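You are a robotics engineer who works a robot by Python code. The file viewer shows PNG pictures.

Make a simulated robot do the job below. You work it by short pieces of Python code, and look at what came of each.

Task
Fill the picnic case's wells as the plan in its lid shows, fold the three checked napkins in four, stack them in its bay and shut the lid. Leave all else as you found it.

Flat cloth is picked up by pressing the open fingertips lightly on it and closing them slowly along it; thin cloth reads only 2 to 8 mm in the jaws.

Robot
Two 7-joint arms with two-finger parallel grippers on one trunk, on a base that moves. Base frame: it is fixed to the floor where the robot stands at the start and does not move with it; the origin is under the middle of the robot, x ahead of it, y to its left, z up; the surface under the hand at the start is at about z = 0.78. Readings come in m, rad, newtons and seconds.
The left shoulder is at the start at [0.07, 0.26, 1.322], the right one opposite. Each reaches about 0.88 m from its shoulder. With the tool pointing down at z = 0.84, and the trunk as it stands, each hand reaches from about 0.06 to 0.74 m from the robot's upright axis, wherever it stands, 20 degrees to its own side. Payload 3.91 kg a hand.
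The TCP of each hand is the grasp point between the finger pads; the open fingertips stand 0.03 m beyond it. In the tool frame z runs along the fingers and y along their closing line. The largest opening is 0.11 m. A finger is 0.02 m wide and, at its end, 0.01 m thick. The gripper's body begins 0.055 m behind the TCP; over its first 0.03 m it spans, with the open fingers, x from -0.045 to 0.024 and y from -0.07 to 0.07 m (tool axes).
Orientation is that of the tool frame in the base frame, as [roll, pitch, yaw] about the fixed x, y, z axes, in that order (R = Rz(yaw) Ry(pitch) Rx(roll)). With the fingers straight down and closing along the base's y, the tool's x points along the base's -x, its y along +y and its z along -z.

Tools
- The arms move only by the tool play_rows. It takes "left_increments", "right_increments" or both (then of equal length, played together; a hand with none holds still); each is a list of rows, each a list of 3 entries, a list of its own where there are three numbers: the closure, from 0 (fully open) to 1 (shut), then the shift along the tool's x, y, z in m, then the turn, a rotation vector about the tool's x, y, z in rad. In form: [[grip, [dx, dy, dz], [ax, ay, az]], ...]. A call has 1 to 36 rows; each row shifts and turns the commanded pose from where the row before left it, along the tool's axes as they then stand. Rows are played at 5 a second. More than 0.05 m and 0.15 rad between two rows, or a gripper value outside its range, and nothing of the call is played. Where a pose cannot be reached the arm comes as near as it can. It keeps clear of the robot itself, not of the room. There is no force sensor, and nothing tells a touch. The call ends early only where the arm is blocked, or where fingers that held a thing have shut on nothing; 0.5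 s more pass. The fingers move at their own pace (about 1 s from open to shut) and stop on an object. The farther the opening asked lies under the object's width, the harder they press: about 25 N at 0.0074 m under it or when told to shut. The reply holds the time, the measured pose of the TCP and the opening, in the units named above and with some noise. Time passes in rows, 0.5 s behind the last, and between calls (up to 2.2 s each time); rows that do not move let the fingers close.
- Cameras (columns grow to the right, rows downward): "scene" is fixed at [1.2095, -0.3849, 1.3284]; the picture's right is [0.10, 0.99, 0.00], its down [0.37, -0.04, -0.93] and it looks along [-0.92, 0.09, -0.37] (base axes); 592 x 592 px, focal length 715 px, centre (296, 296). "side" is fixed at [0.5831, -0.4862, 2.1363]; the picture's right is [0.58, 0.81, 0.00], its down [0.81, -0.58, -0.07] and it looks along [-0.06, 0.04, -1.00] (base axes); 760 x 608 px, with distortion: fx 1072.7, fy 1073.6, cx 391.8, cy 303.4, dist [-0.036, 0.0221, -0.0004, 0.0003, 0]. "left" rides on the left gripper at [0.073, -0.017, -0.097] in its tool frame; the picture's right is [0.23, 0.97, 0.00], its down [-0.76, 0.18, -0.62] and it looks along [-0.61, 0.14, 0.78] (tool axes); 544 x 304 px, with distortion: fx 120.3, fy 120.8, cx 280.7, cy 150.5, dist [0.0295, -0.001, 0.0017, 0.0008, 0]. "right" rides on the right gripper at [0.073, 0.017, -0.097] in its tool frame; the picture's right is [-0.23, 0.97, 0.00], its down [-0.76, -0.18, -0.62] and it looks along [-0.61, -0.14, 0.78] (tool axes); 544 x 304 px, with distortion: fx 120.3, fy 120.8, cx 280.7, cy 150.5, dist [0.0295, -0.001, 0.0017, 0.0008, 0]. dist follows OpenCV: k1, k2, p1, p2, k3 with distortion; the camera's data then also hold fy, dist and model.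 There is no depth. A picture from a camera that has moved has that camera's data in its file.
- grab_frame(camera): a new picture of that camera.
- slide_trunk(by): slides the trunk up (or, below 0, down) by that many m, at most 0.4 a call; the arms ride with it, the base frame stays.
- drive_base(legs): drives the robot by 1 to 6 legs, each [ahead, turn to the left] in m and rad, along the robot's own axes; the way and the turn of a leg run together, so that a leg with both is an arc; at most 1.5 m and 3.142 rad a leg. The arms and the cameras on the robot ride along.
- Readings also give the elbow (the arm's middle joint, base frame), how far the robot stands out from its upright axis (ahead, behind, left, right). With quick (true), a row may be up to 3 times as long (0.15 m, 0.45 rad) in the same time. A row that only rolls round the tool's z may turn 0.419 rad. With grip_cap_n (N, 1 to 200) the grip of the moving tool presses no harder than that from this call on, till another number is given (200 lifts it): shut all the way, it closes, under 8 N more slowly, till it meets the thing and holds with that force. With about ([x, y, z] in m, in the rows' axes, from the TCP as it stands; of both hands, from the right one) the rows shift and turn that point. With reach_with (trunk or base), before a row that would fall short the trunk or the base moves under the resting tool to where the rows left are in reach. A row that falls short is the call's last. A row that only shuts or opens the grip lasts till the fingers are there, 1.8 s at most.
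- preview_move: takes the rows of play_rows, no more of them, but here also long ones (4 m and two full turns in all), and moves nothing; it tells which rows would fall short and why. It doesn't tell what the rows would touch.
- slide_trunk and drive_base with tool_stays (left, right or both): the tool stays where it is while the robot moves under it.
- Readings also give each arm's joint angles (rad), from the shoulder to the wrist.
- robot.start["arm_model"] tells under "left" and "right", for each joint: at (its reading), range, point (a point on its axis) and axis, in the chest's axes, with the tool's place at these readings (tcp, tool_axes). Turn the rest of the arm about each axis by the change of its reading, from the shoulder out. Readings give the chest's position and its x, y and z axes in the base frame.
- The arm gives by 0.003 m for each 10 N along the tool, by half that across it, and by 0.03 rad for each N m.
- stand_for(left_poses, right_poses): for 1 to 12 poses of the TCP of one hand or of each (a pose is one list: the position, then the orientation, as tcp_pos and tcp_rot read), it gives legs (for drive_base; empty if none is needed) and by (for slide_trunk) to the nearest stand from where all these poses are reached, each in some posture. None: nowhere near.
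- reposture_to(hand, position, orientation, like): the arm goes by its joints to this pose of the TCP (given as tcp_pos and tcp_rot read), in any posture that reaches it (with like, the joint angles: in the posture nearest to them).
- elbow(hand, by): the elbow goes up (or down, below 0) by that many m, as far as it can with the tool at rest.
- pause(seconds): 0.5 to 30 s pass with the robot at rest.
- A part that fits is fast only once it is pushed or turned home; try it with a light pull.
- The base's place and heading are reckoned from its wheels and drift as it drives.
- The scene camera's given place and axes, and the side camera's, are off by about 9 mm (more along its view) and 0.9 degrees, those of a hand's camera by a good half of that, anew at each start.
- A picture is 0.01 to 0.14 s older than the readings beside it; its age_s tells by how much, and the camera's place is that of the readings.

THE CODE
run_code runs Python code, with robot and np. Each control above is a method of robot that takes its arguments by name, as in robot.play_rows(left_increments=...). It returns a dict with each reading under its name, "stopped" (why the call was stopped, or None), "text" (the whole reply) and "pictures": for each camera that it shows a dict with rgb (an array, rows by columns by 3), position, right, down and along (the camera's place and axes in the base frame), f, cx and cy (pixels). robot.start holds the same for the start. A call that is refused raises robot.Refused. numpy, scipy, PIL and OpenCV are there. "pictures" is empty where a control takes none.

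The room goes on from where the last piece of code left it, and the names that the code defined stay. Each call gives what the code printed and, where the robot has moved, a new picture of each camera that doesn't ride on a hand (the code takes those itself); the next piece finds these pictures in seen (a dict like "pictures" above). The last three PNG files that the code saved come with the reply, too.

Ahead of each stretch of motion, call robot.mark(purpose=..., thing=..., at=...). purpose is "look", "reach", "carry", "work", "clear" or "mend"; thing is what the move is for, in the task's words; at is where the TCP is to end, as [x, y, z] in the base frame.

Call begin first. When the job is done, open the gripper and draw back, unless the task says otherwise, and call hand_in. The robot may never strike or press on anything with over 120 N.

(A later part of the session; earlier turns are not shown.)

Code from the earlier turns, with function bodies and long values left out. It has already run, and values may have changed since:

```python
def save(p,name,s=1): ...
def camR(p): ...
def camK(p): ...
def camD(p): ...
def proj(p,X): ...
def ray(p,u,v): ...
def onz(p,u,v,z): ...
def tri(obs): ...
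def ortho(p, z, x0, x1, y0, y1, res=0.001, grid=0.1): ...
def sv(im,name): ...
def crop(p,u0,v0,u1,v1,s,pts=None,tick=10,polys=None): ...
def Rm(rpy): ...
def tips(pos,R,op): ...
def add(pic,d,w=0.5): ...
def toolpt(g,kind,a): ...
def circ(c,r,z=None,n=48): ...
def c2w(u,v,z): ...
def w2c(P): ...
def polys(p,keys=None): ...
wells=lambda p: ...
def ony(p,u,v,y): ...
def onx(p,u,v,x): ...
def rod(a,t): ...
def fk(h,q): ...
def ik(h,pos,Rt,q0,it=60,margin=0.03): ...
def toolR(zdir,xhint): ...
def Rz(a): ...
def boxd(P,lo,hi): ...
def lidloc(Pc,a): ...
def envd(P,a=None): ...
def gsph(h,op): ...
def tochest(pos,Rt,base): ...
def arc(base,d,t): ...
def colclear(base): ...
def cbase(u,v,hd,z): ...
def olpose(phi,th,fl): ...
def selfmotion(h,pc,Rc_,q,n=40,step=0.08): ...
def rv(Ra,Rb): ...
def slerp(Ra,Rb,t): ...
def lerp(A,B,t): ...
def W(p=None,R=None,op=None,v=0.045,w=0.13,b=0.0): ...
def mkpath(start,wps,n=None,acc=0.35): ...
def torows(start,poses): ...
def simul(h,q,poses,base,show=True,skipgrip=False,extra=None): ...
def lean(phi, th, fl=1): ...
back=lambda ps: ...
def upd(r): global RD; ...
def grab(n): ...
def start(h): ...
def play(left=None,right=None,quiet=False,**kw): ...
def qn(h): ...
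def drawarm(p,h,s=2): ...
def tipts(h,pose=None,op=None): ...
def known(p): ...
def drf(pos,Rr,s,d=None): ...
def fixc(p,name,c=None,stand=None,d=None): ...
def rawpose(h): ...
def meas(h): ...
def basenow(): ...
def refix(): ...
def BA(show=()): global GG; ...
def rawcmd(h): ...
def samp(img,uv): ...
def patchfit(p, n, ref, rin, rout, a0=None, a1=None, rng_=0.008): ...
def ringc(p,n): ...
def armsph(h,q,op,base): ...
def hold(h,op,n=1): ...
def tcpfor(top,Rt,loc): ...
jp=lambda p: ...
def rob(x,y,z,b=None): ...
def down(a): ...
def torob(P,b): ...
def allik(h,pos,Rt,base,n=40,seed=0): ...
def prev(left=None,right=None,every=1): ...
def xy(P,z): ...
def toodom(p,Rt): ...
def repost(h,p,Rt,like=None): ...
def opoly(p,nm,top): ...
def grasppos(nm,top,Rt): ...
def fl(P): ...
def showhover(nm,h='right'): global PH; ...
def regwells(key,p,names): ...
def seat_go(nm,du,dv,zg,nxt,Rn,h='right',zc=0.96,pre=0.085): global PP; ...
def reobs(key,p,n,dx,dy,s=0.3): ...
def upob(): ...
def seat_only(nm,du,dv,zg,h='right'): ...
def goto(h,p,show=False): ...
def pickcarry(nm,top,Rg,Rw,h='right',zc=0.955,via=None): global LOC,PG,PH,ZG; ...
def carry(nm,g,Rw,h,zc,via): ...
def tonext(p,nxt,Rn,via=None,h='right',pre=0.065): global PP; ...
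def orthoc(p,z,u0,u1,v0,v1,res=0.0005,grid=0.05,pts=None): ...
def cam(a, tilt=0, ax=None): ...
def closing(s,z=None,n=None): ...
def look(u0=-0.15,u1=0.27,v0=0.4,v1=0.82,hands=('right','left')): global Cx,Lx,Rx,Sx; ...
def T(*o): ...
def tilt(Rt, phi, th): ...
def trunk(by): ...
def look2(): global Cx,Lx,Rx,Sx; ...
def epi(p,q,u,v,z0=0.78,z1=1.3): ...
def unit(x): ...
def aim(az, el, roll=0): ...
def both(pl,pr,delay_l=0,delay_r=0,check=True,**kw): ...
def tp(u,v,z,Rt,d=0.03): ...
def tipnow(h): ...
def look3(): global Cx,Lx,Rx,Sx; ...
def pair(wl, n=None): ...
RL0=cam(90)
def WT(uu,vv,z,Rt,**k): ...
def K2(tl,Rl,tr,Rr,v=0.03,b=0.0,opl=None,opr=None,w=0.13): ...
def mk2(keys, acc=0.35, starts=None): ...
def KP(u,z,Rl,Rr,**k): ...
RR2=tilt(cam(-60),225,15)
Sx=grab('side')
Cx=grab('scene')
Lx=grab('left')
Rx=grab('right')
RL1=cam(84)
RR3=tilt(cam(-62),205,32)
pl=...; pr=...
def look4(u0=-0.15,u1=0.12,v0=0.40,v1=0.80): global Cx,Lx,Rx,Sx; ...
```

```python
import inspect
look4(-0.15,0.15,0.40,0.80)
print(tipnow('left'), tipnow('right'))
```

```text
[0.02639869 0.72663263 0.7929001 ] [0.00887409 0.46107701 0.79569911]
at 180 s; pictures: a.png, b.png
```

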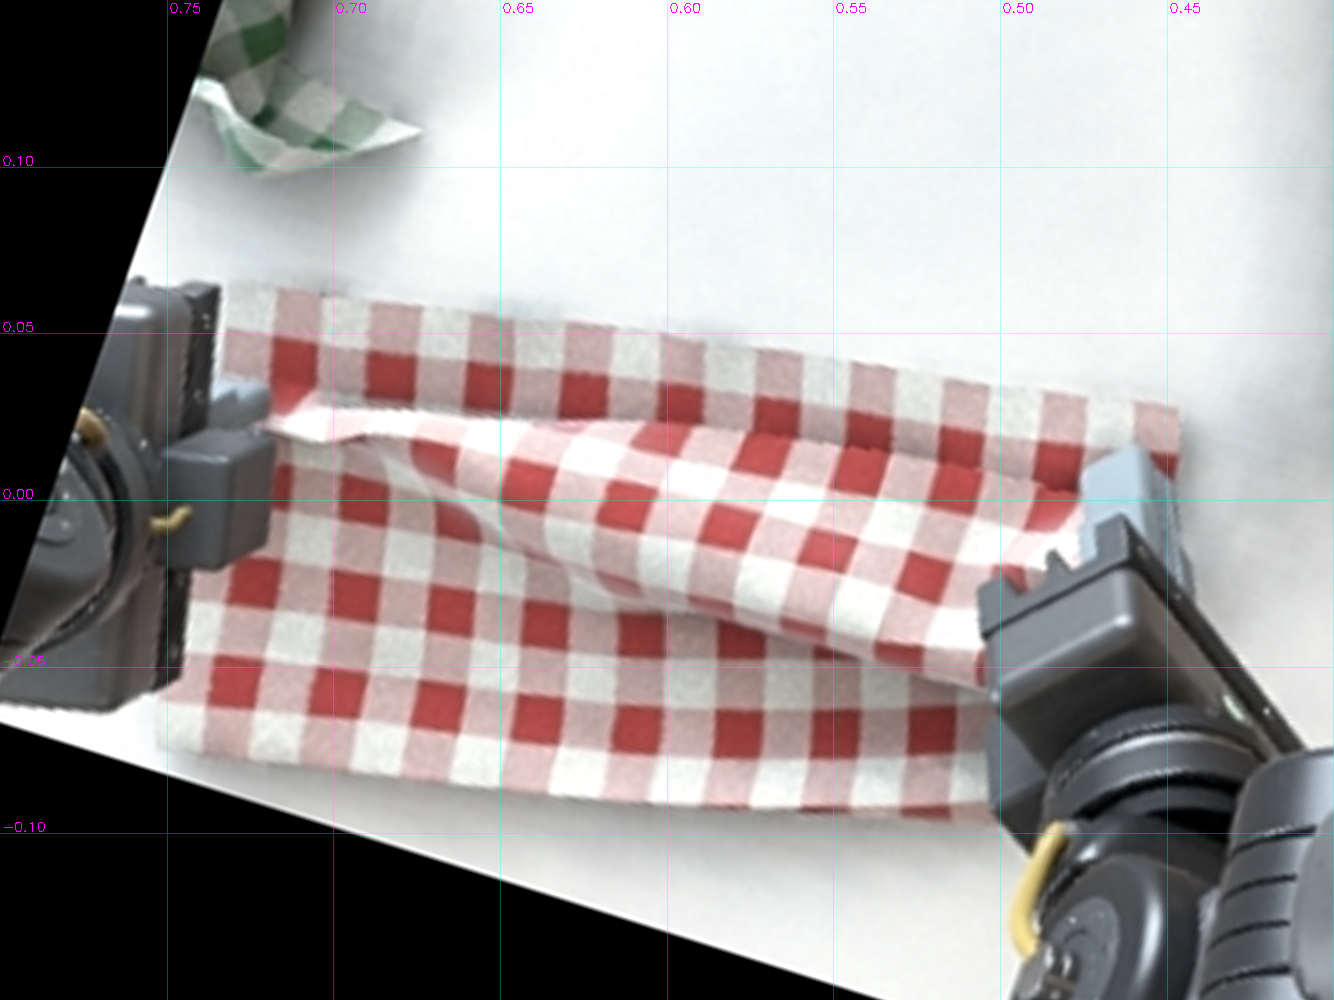

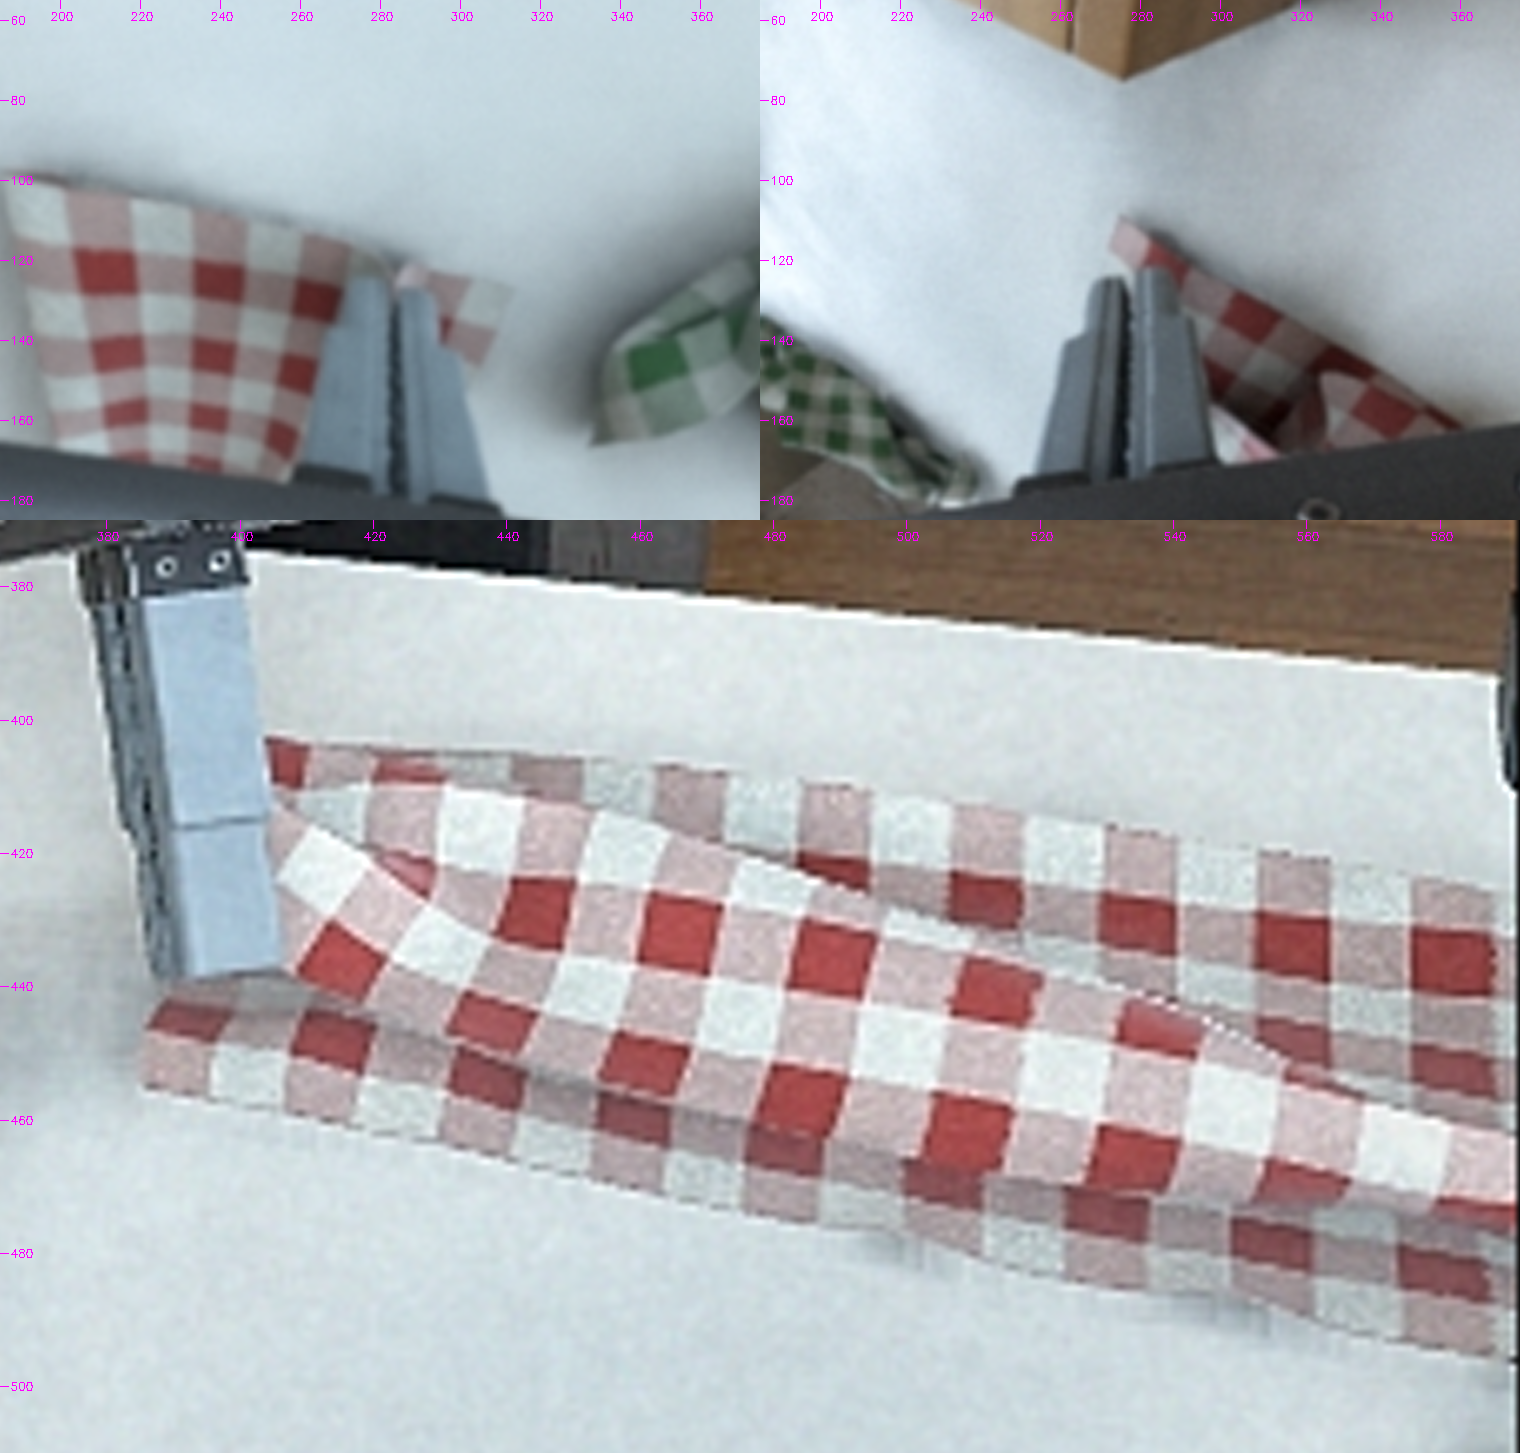

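```python
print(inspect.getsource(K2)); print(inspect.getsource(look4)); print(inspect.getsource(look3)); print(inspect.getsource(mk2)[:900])
robot.mark(purpose='work',thing='red checked napkin',at=fl(tp(0.036,0.459,0.800,RR3)))
pl,pr=mk2([K2((0.029,0.726,0.803),RL1,(0.020,0.460,0.803),RR3,v=0.012,b=0.006),K2((0.032,0.726,0.803),RL1,(0.034,0.459,0.800),RR3,v=0.012)])
print(len(pl))
both(pl,pr)
look4(-0.15,0.15,0.40,0.80)
```

```text
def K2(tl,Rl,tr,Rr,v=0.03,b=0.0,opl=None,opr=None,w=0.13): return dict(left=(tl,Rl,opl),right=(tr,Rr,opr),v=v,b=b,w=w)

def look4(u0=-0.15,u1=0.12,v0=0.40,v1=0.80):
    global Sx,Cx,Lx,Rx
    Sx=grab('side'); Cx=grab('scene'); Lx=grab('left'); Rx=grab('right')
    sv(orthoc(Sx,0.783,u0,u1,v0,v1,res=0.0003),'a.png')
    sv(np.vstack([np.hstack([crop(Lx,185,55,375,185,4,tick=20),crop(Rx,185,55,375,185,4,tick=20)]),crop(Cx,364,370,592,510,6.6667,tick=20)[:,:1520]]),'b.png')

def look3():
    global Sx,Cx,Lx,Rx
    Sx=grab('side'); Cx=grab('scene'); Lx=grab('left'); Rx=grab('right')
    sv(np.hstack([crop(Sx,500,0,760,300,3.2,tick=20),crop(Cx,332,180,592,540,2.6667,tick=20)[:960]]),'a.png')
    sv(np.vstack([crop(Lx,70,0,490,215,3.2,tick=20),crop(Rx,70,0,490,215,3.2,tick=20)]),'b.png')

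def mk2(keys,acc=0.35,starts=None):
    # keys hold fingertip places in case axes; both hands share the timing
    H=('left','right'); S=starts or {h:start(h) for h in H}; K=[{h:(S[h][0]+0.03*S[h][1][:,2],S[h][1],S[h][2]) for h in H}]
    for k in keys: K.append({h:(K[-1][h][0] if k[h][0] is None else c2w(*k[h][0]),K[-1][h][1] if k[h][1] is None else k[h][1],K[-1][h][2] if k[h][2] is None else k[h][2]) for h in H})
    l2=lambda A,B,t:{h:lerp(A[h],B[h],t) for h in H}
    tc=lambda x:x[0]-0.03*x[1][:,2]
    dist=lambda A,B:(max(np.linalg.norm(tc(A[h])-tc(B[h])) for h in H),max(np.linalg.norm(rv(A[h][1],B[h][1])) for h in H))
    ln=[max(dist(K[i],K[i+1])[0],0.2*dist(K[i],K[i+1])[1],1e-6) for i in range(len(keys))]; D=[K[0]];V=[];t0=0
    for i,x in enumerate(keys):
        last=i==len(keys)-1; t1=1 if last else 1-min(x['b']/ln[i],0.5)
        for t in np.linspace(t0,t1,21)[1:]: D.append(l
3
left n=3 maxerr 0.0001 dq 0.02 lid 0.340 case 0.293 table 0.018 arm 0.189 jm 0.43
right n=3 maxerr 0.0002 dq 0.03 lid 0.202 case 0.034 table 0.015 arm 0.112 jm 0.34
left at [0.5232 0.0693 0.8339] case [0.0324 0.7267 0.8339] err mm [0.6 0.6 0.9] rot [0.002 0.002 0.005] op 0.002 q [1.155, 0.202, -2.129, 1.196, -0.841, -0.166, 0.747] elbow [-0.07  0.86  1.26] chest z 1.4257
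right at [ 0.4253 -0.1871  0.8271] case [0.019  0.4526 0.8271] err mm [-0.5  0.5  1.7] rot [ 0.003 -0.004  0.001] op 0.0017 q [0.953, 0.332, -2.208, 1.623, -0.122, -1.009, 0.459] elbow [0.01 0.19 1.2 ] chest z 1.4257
at 181 s; pictures: scene, side, a.png, b.png
```

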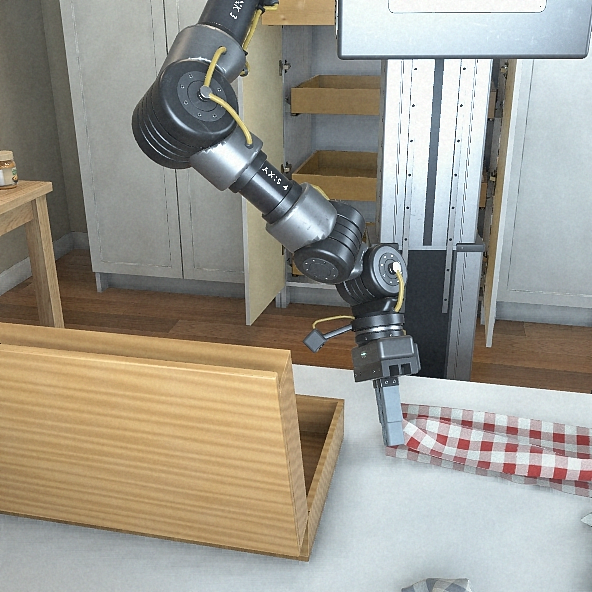

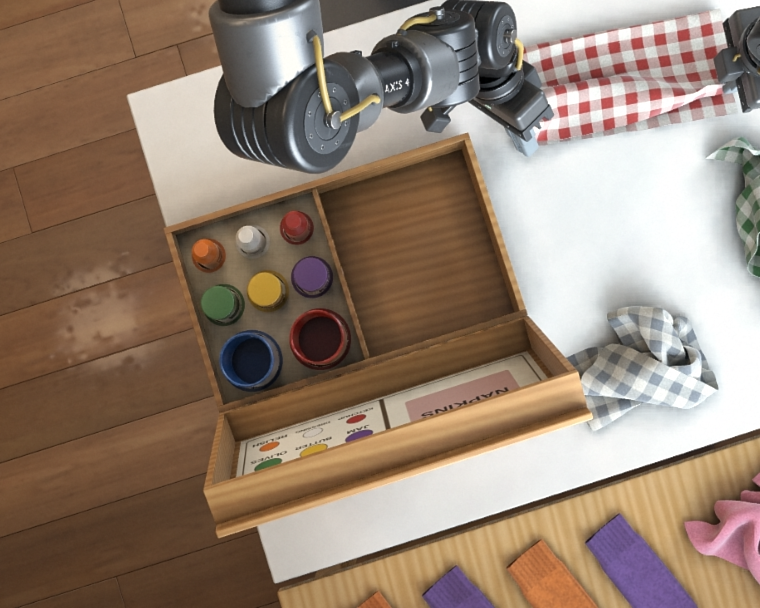

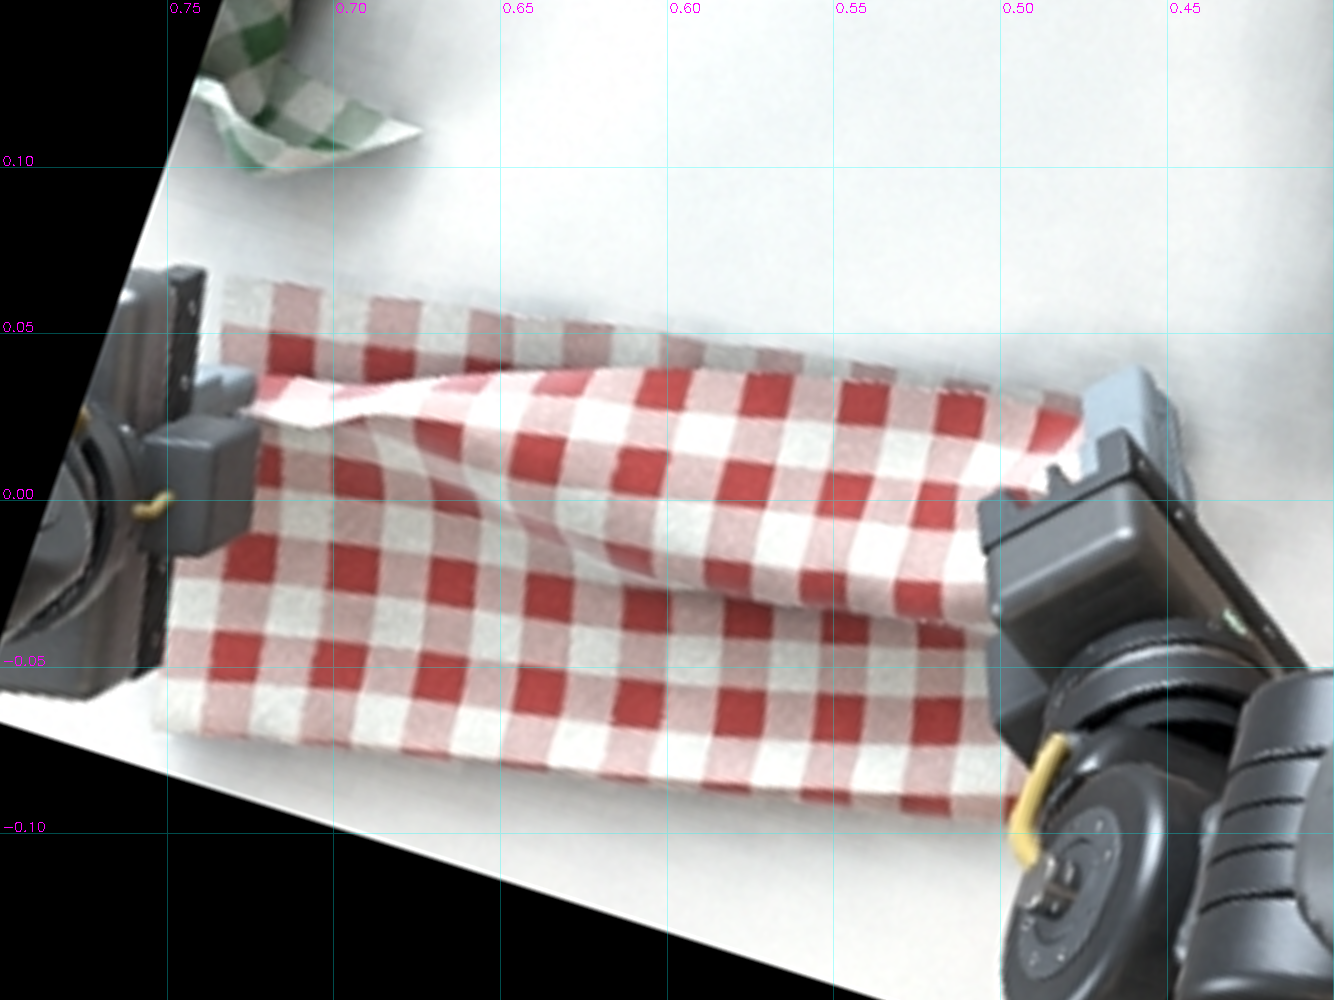

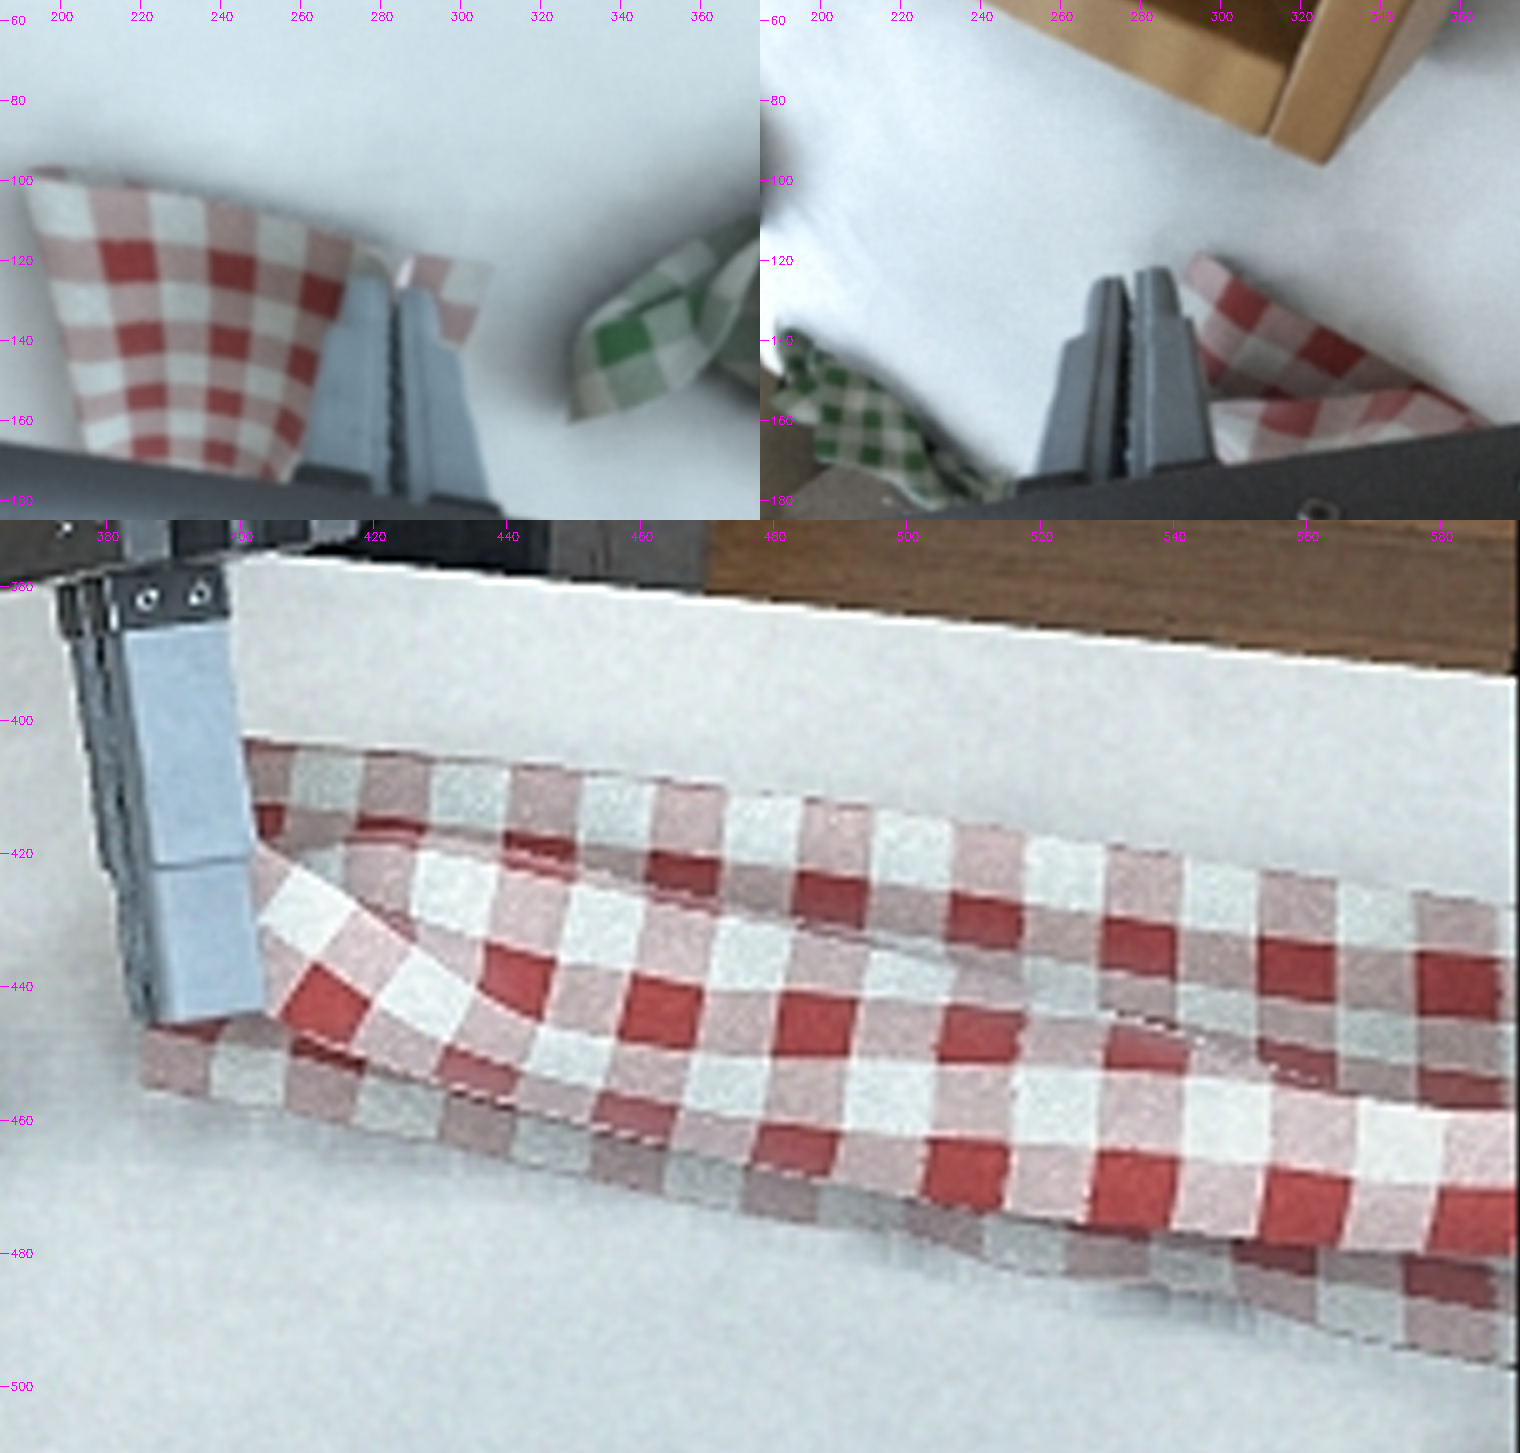

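```python
robot.mark(purpose='clear',thing='red checked napkin',at=fl(tp(0.036,0.735,0.86,RL1)))
sl,sr=start('left'),start('right')
pl0=[(sl[0],sl[1],0.02),(sl[0],sl[1],0.04),(sl[0],sl[1],0.05)]
pr0=[(sr[0],sr[1],0.014),(sr[0],sr[1],0.02),(sr[0],sr[1],0.02)]
pl,pr=mk2([K2((0.034,0.730,0.82),RL1,(0.046,0.440,0.815),RR3,v=0.015,b=0.01),K2((0.036,0.735,0.86),RL1,(0.045,0.425,0.875),RR3,v=0.03)],starts=dict(left=pl0[-1],right=pr0[-1]))
both(pl0+pl,pr0+pr)
look4(-0.15,0.15,0.40,0.80)
```

```text
left n=8 maxerr 0.0002 dq 0.06 lid 0.340 case 0.293 table 0.022 arm 0.193 jm 0.44
right n=8 maxerr 0.0002 dq 0.09 lid 0.176 case 0.023 table 0.010 arm 0.112 jm 0.36
left at [0.5299 0.0759 0.8913] case [0.0367 0.7351 0.8913] err mm [ 0.7 -0.1  1.3] rot [0.002 0.002 0.005] op 0.0502 q [1.264, 0.274, -2.082, 1.381, -0.937, -0.185, 0.824] elbow [-0.06  0.89  1.3 ] chest z 1.4258
right at [ 0.426  -0.224   0.9019] case [0.0312 0.4178 0.9019] err mm [ 0.4 -0.7  1.5] rot [ 0.003 -0.004  0.001] op 0.0197 q [1.07, 0.494, -2.126, 1.895, -0.318, -1.08, 0.538] elbow [0.02 0.14 1.25] chest z 1.4258
at 184 s; pictures: scene, side, a.png, b.png
```

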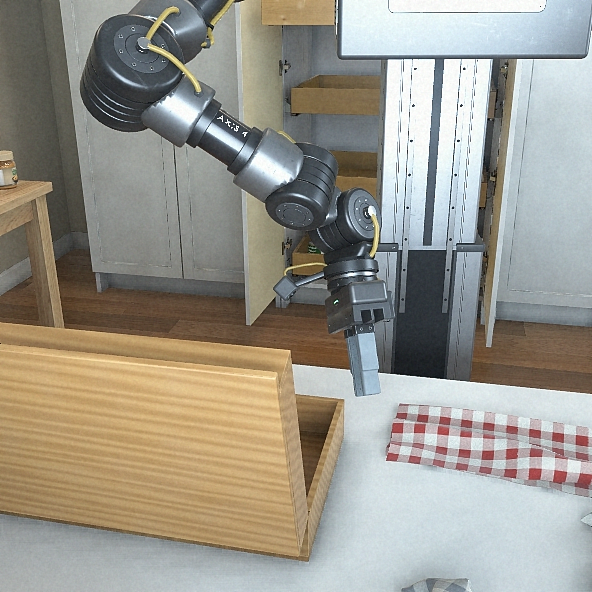

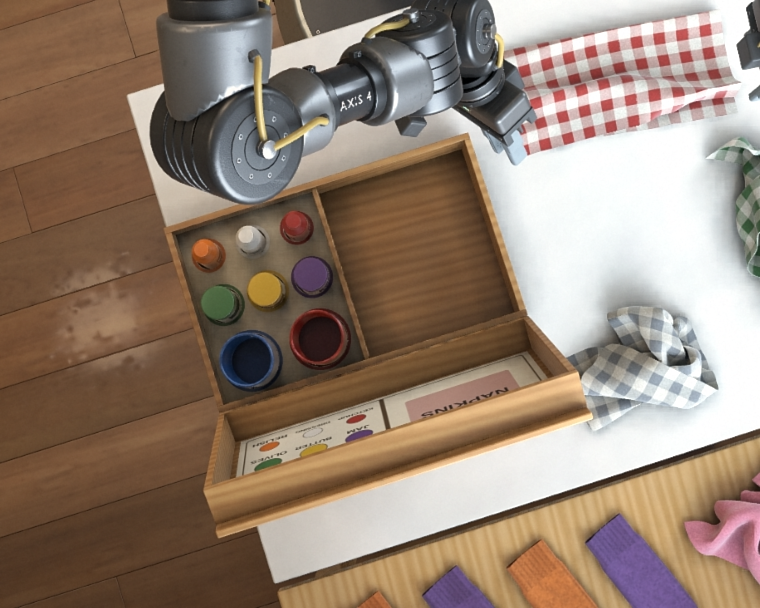

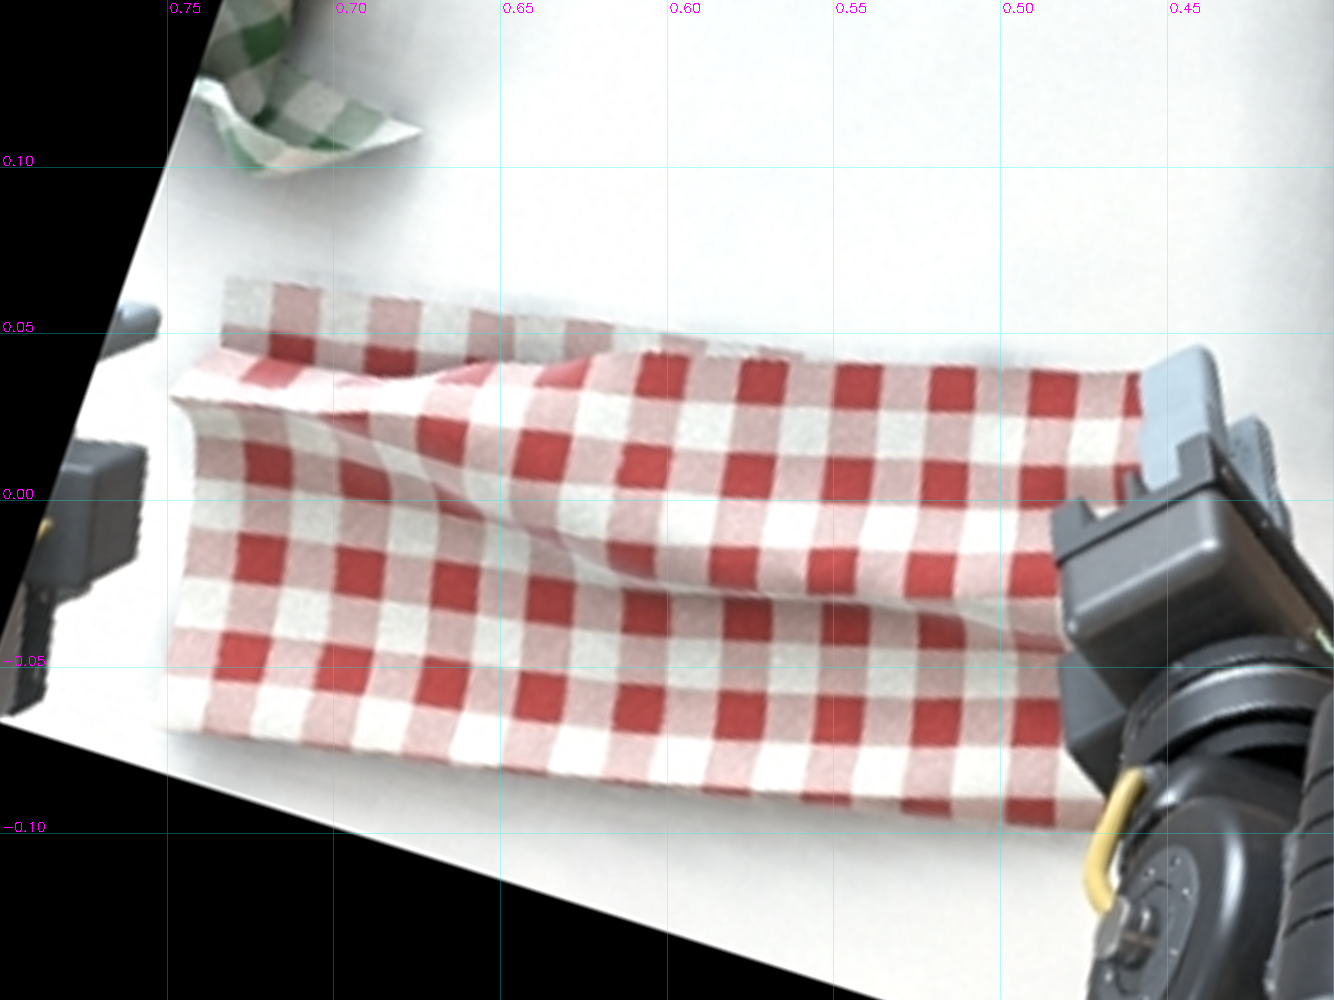

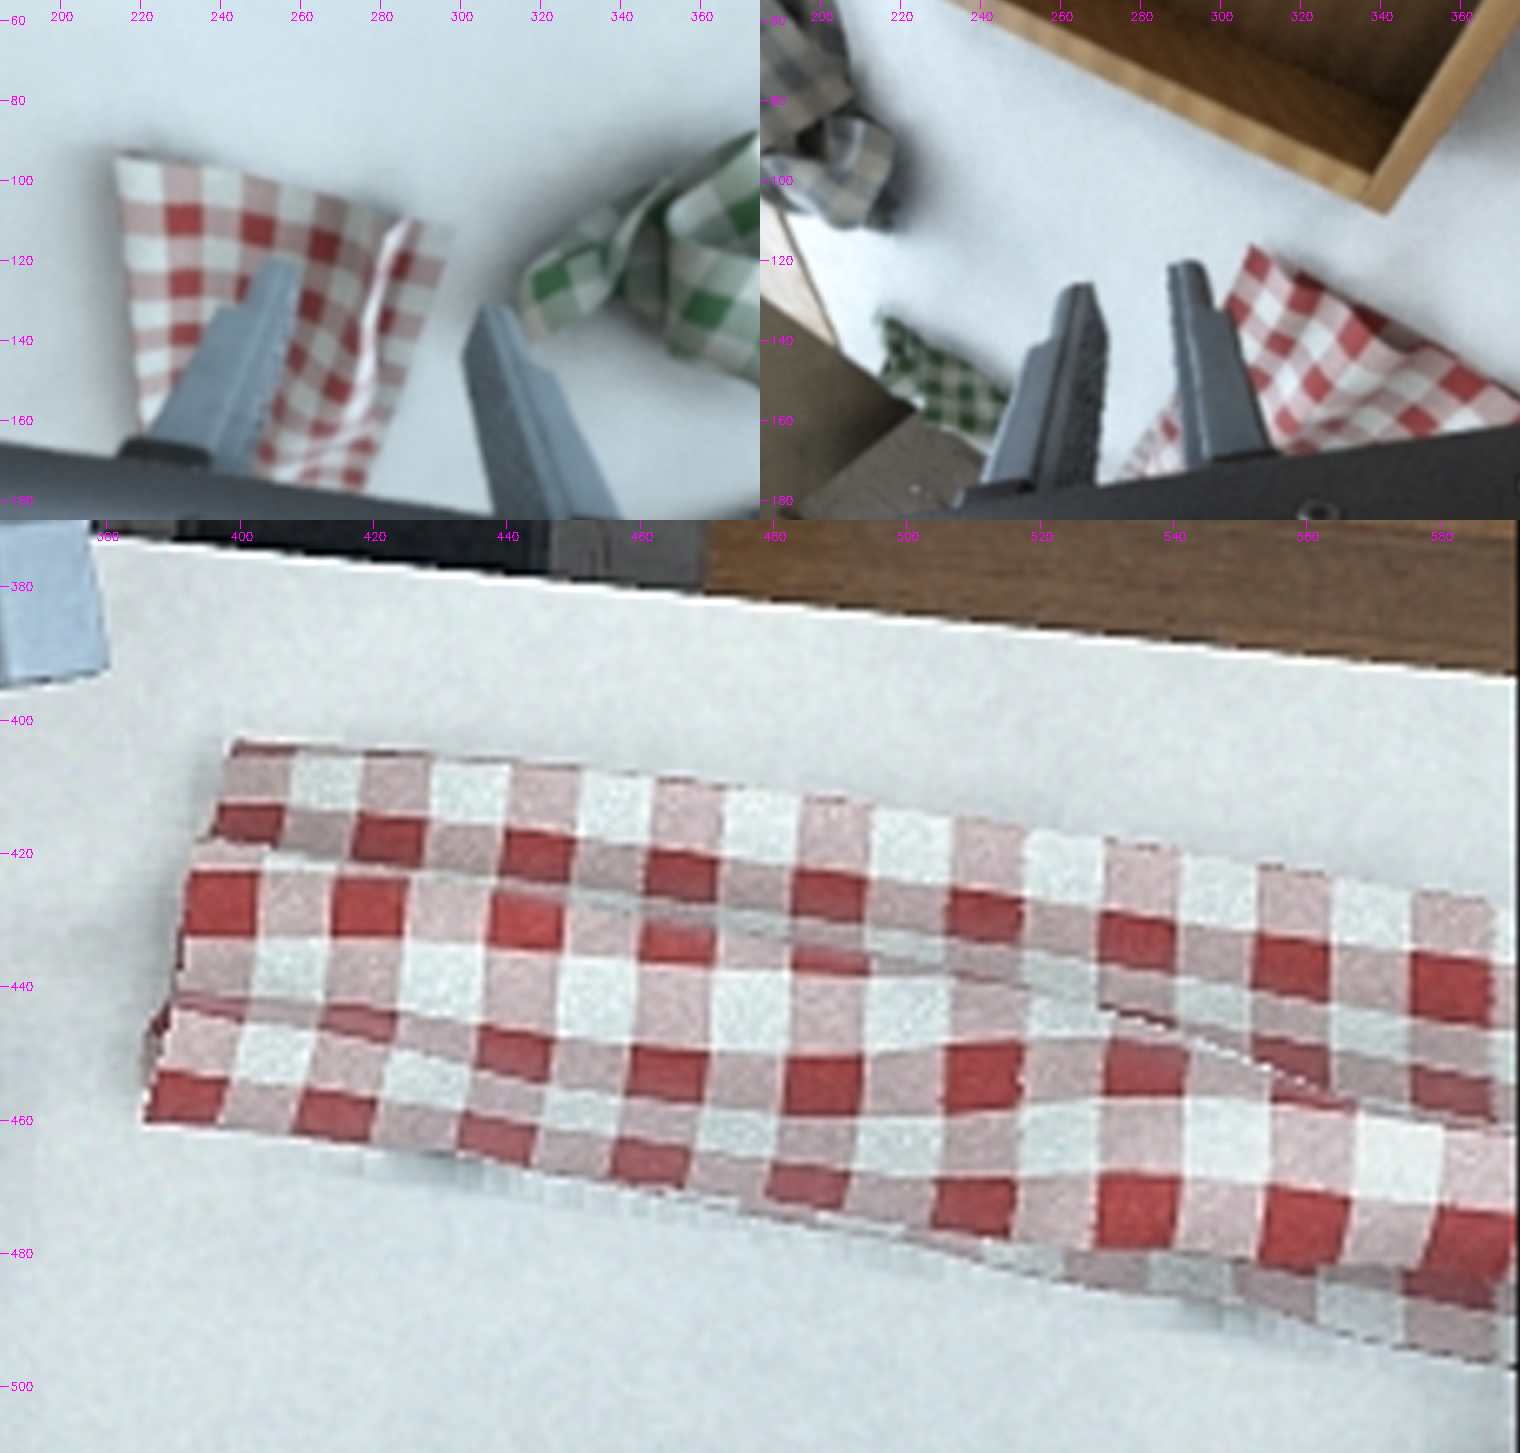

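```python
sv(crop(Sx,500,0,760,170,6,tick=10),'a.png')
sv(crop(Cx,374,390,592,510,7,tick=10),'b.png')
sv(crop(Lx,200,80,330,190,10,tick=10),'c.png')
```

```text
at 184 s; pictures: a.png, b.png, c.png
```

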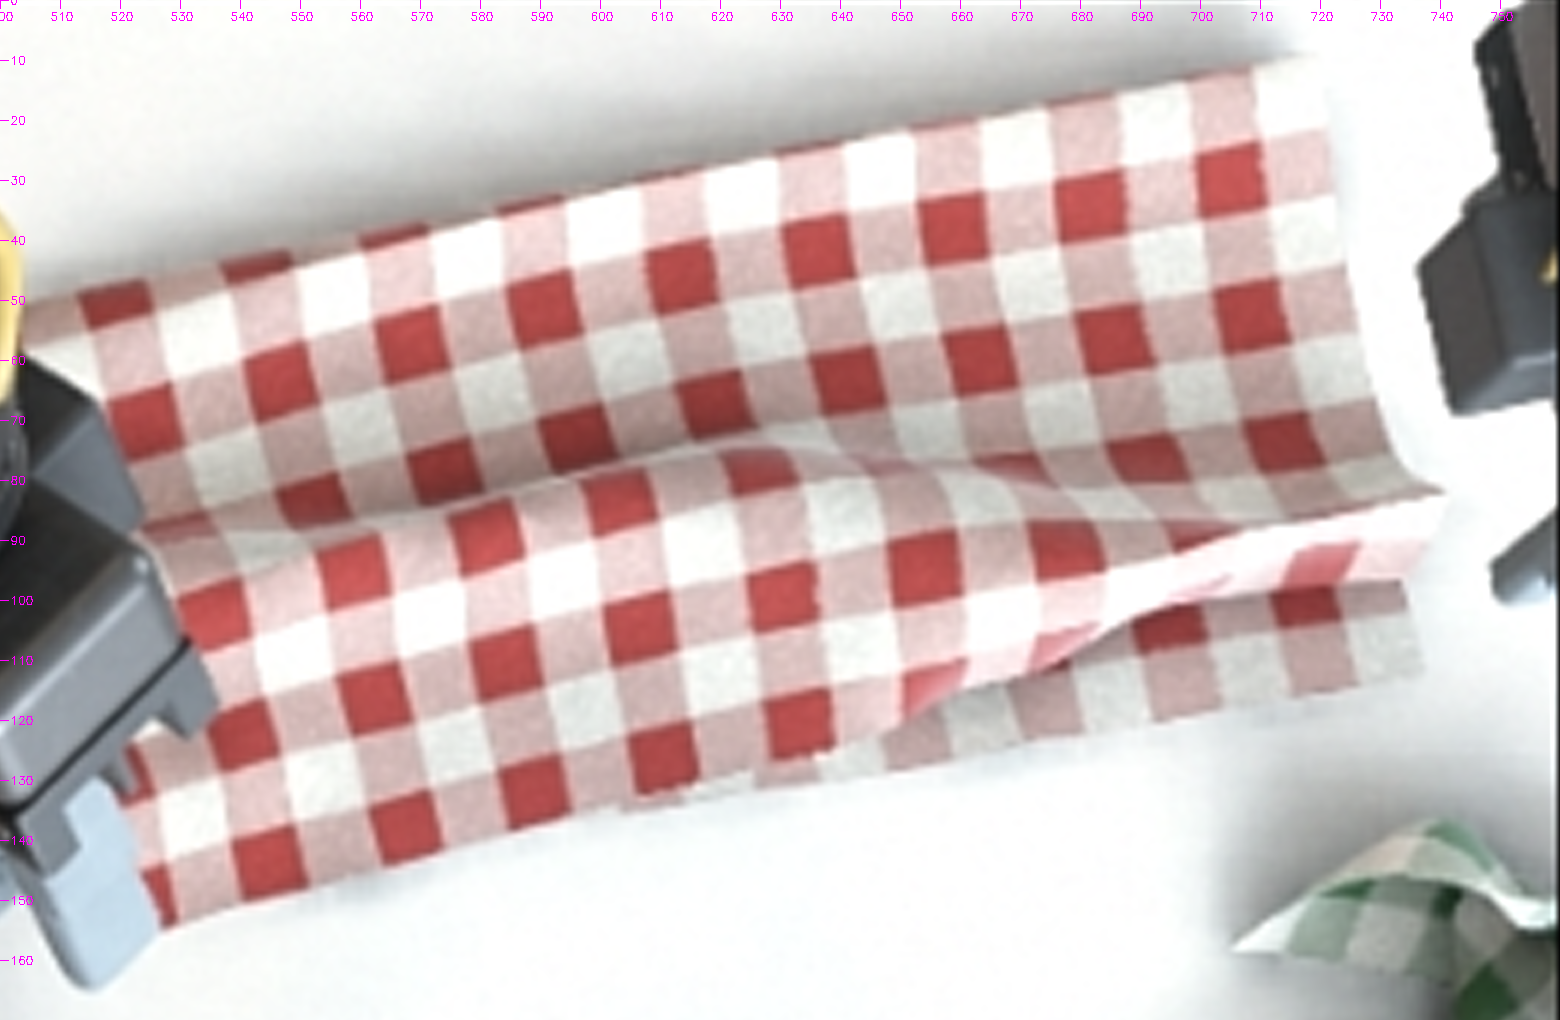

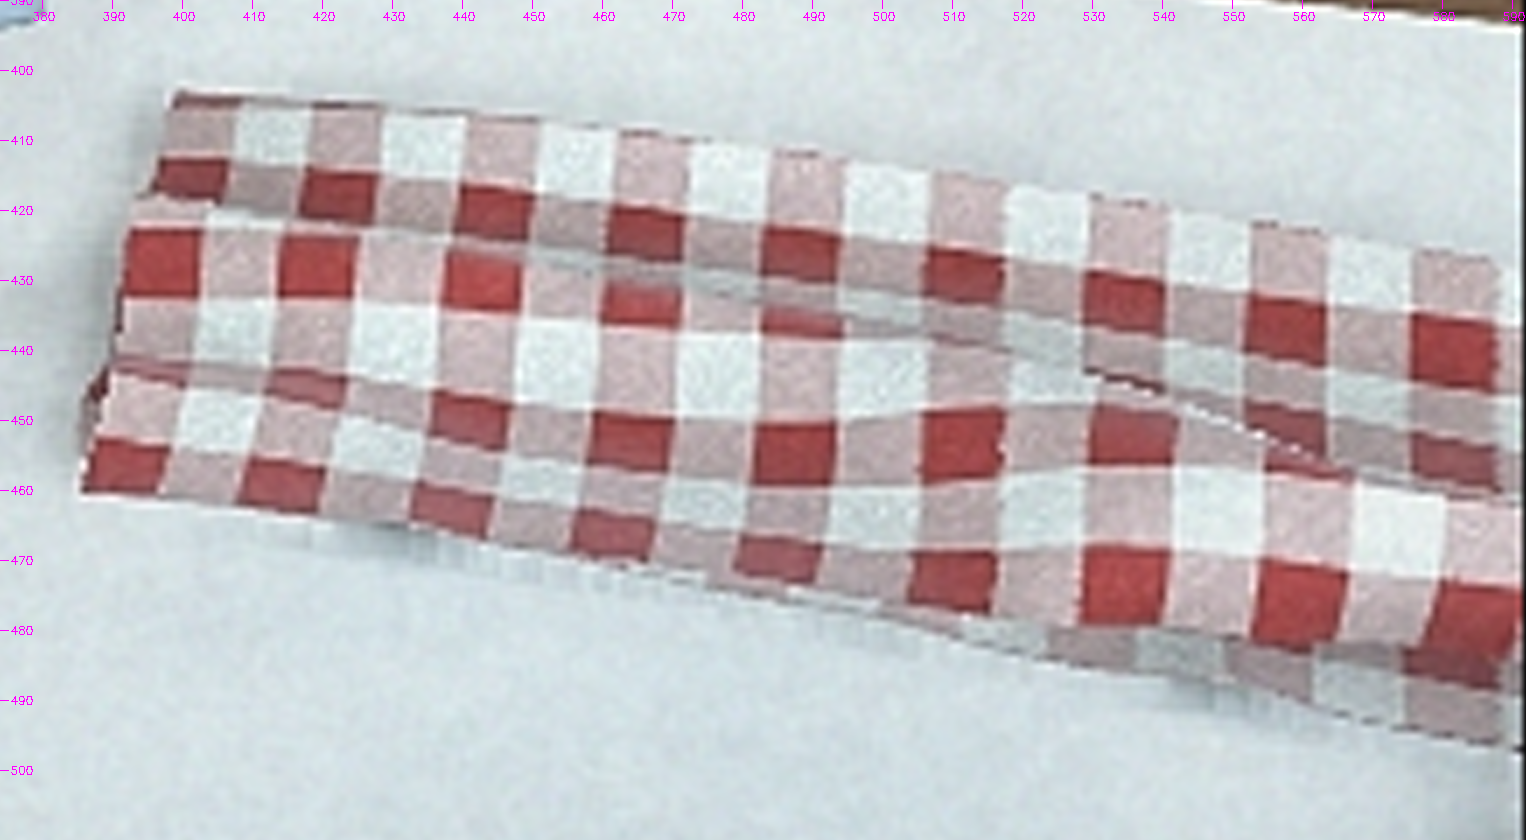

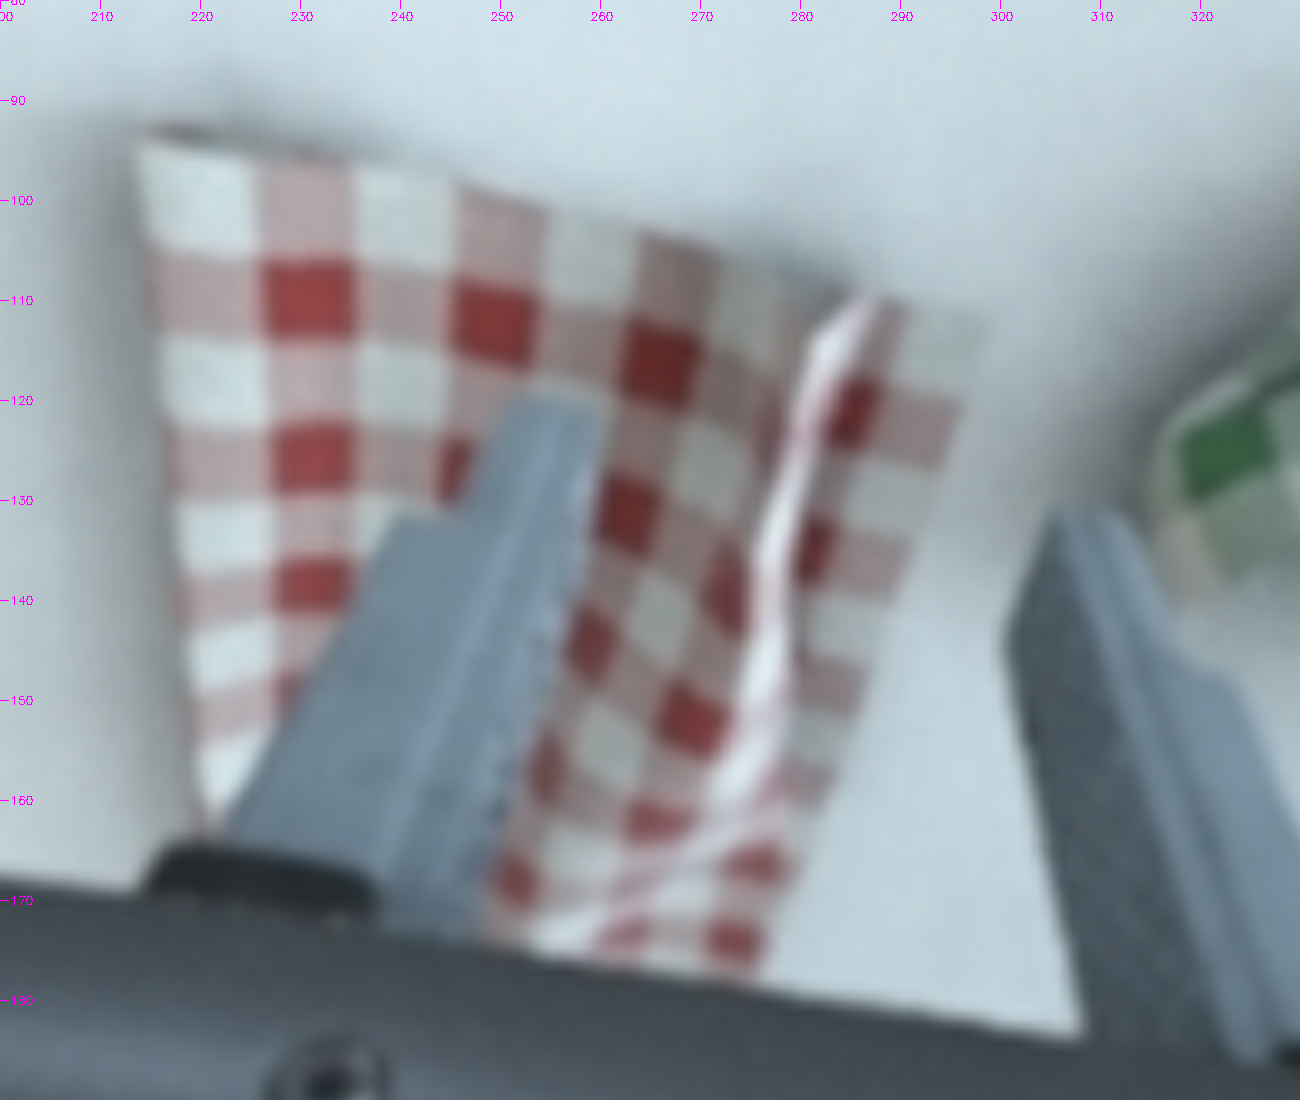

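```python
print('fold top'); T((Sx,548.3,42),(Cx,451.5,406.3)); T((Sx,571.3,37.5),(Cx,473,409)); T((Sx,651.7,21.5),(Cx,541,419.5));T((Sx,652,21.5),(Cx,552.7,421.5))
print('row red1 near corner'); T((Sx,550.5,56.7),(Cx,450,417)); T((Sx,572.7,51),(Cx,471.7,420.3)); T((Sx,640.5,35.5),(Cx,540.5,429.7))
print('ridge'); T((Sx,563.5,89),(Cx,448.5,426.5)); T((Sx,585.5,83),(Cx,471,430.5));T((Sx,608.5,78),(Cx,494,434.5))
print('edge'); T((Sx,551.3,148),(Cx,420,463.5)); T((Sx,573.5,142),(Cx,444,467.5)); T((Sx,595,136),(Cx,467.5,471));T((Sx,638.5,124),(Cx,515.5,478))
print('left ridge'); T((Sx,740.5,81.5),(Lx,281.5,112)); T((Sx,735,96.5),(Lx,288,109.5)); T((Sx,720.5,8.5),(Lx,213,93.5)); T((Sx,737.3,112),(Lx,299.5,111.5))
print('B', np.round(w2c(onz(Cx,385.3,460.3,0.785)),3), 'fold right', np.round(w2c(onz(Cx,399,403,0.803)),3))
```

```text
fold top
[-0.0903  0.5277  0.793 ] [[0.0, -0.0], [-0.0, 0.0]]
[-0.0866  0.5571  0.7946] [[0.0, -0.0], [-0.0, 0.0]]
[-0.0733  0.6526  0.8001] [[-5.1, 2.3], [5.2, -1.0]]
[-0.0752  0.6618  0.7954] [[0.0, -0.0], [-0.0, 0.0]]
row red1 near corner
[-0.0731  0.5263  0.7858] [[0.2, -0.1], [-0.2, 0.0]]
[-0.0717  0.5559  0.7853] [[0.2, -0.1], [-0.2, 0.0]]
[-0.0645  0.6454  0.7869] [[0.6, -0.3], [-0.6, 0.1]]
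ridge
[-0.0248  0.5249  0.8009] [[-0.2, 0.1], [0.2, -0.0]]
[-0.0241  0.5542  0.7992] [[-0.2, 0.1], [0.3, -0.0]]
[-0.0214  0.5838  0.7989] [[-0.5, 0.2], [0.5, -0.1]]
edge
[0.0389 0.4916 0.7818] [[0.6, -0.4], [-0.7, 0.1]]
[0.0399 0.5214 0.781 ] [[0.7, -0.4], [-0.8, 0.1]]
[0.0409 0.5501 0.7808] [[0.7, -0.4], [-0.8, 0.1]]
[0.043  0.6077 0.781 ] [[0.5, -0.2], [-0.6, 0.1]]
left ridge
[0.0355 0.7396 0.8076] [[0.4, 0.6], [-0.6, 0.1]]
[0.0473 0.7361 0.7829] [[0.3, 0.3], [-0.3, 0.1]]
[-0.0649  0.7506  0.7961] [[0.0, -0.0], [0.0, 0.0]]
[0.0673 0.7338 0.7799] [[0.6, 0.6], [-0.6, 0.2]]
B [0.045 0.449 0.785] fold right [-0.067  0.456  0.803]
at 184 s; pictures: none, as the robot has not moved
```

```python
sv(crop(Sx,690,120,760,290,8,tick=10),'a.png')
sv(crop(Lx,295,40,475,180,8,tick=10),'b.png')
sv(crop(Cx,552,490,592,550,14,tick=5),'c.png')
RP=cam(-3.5); PP=c2w(-0.048,0.598,0.8098)
pr=mkpath(start('right'),[W(xy(PP,0.87),RP,0.046,b=0.03),W(xy(PP,0.818),v=0.03),W(PP,v=0.008)])
print(len(pr)); simul('right',qn('right'),pr,basenow(),show=False); print(prev(right=pr))
```

```text
13
right n=13 maxerr 0.0001 dq 0.15 lid 0.184 case 0.037 table -0.001 arm 0.170 jm 0.15
every row is in reach
at 184 s; pictures: scene, side, a.png, b.png, c.png
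```

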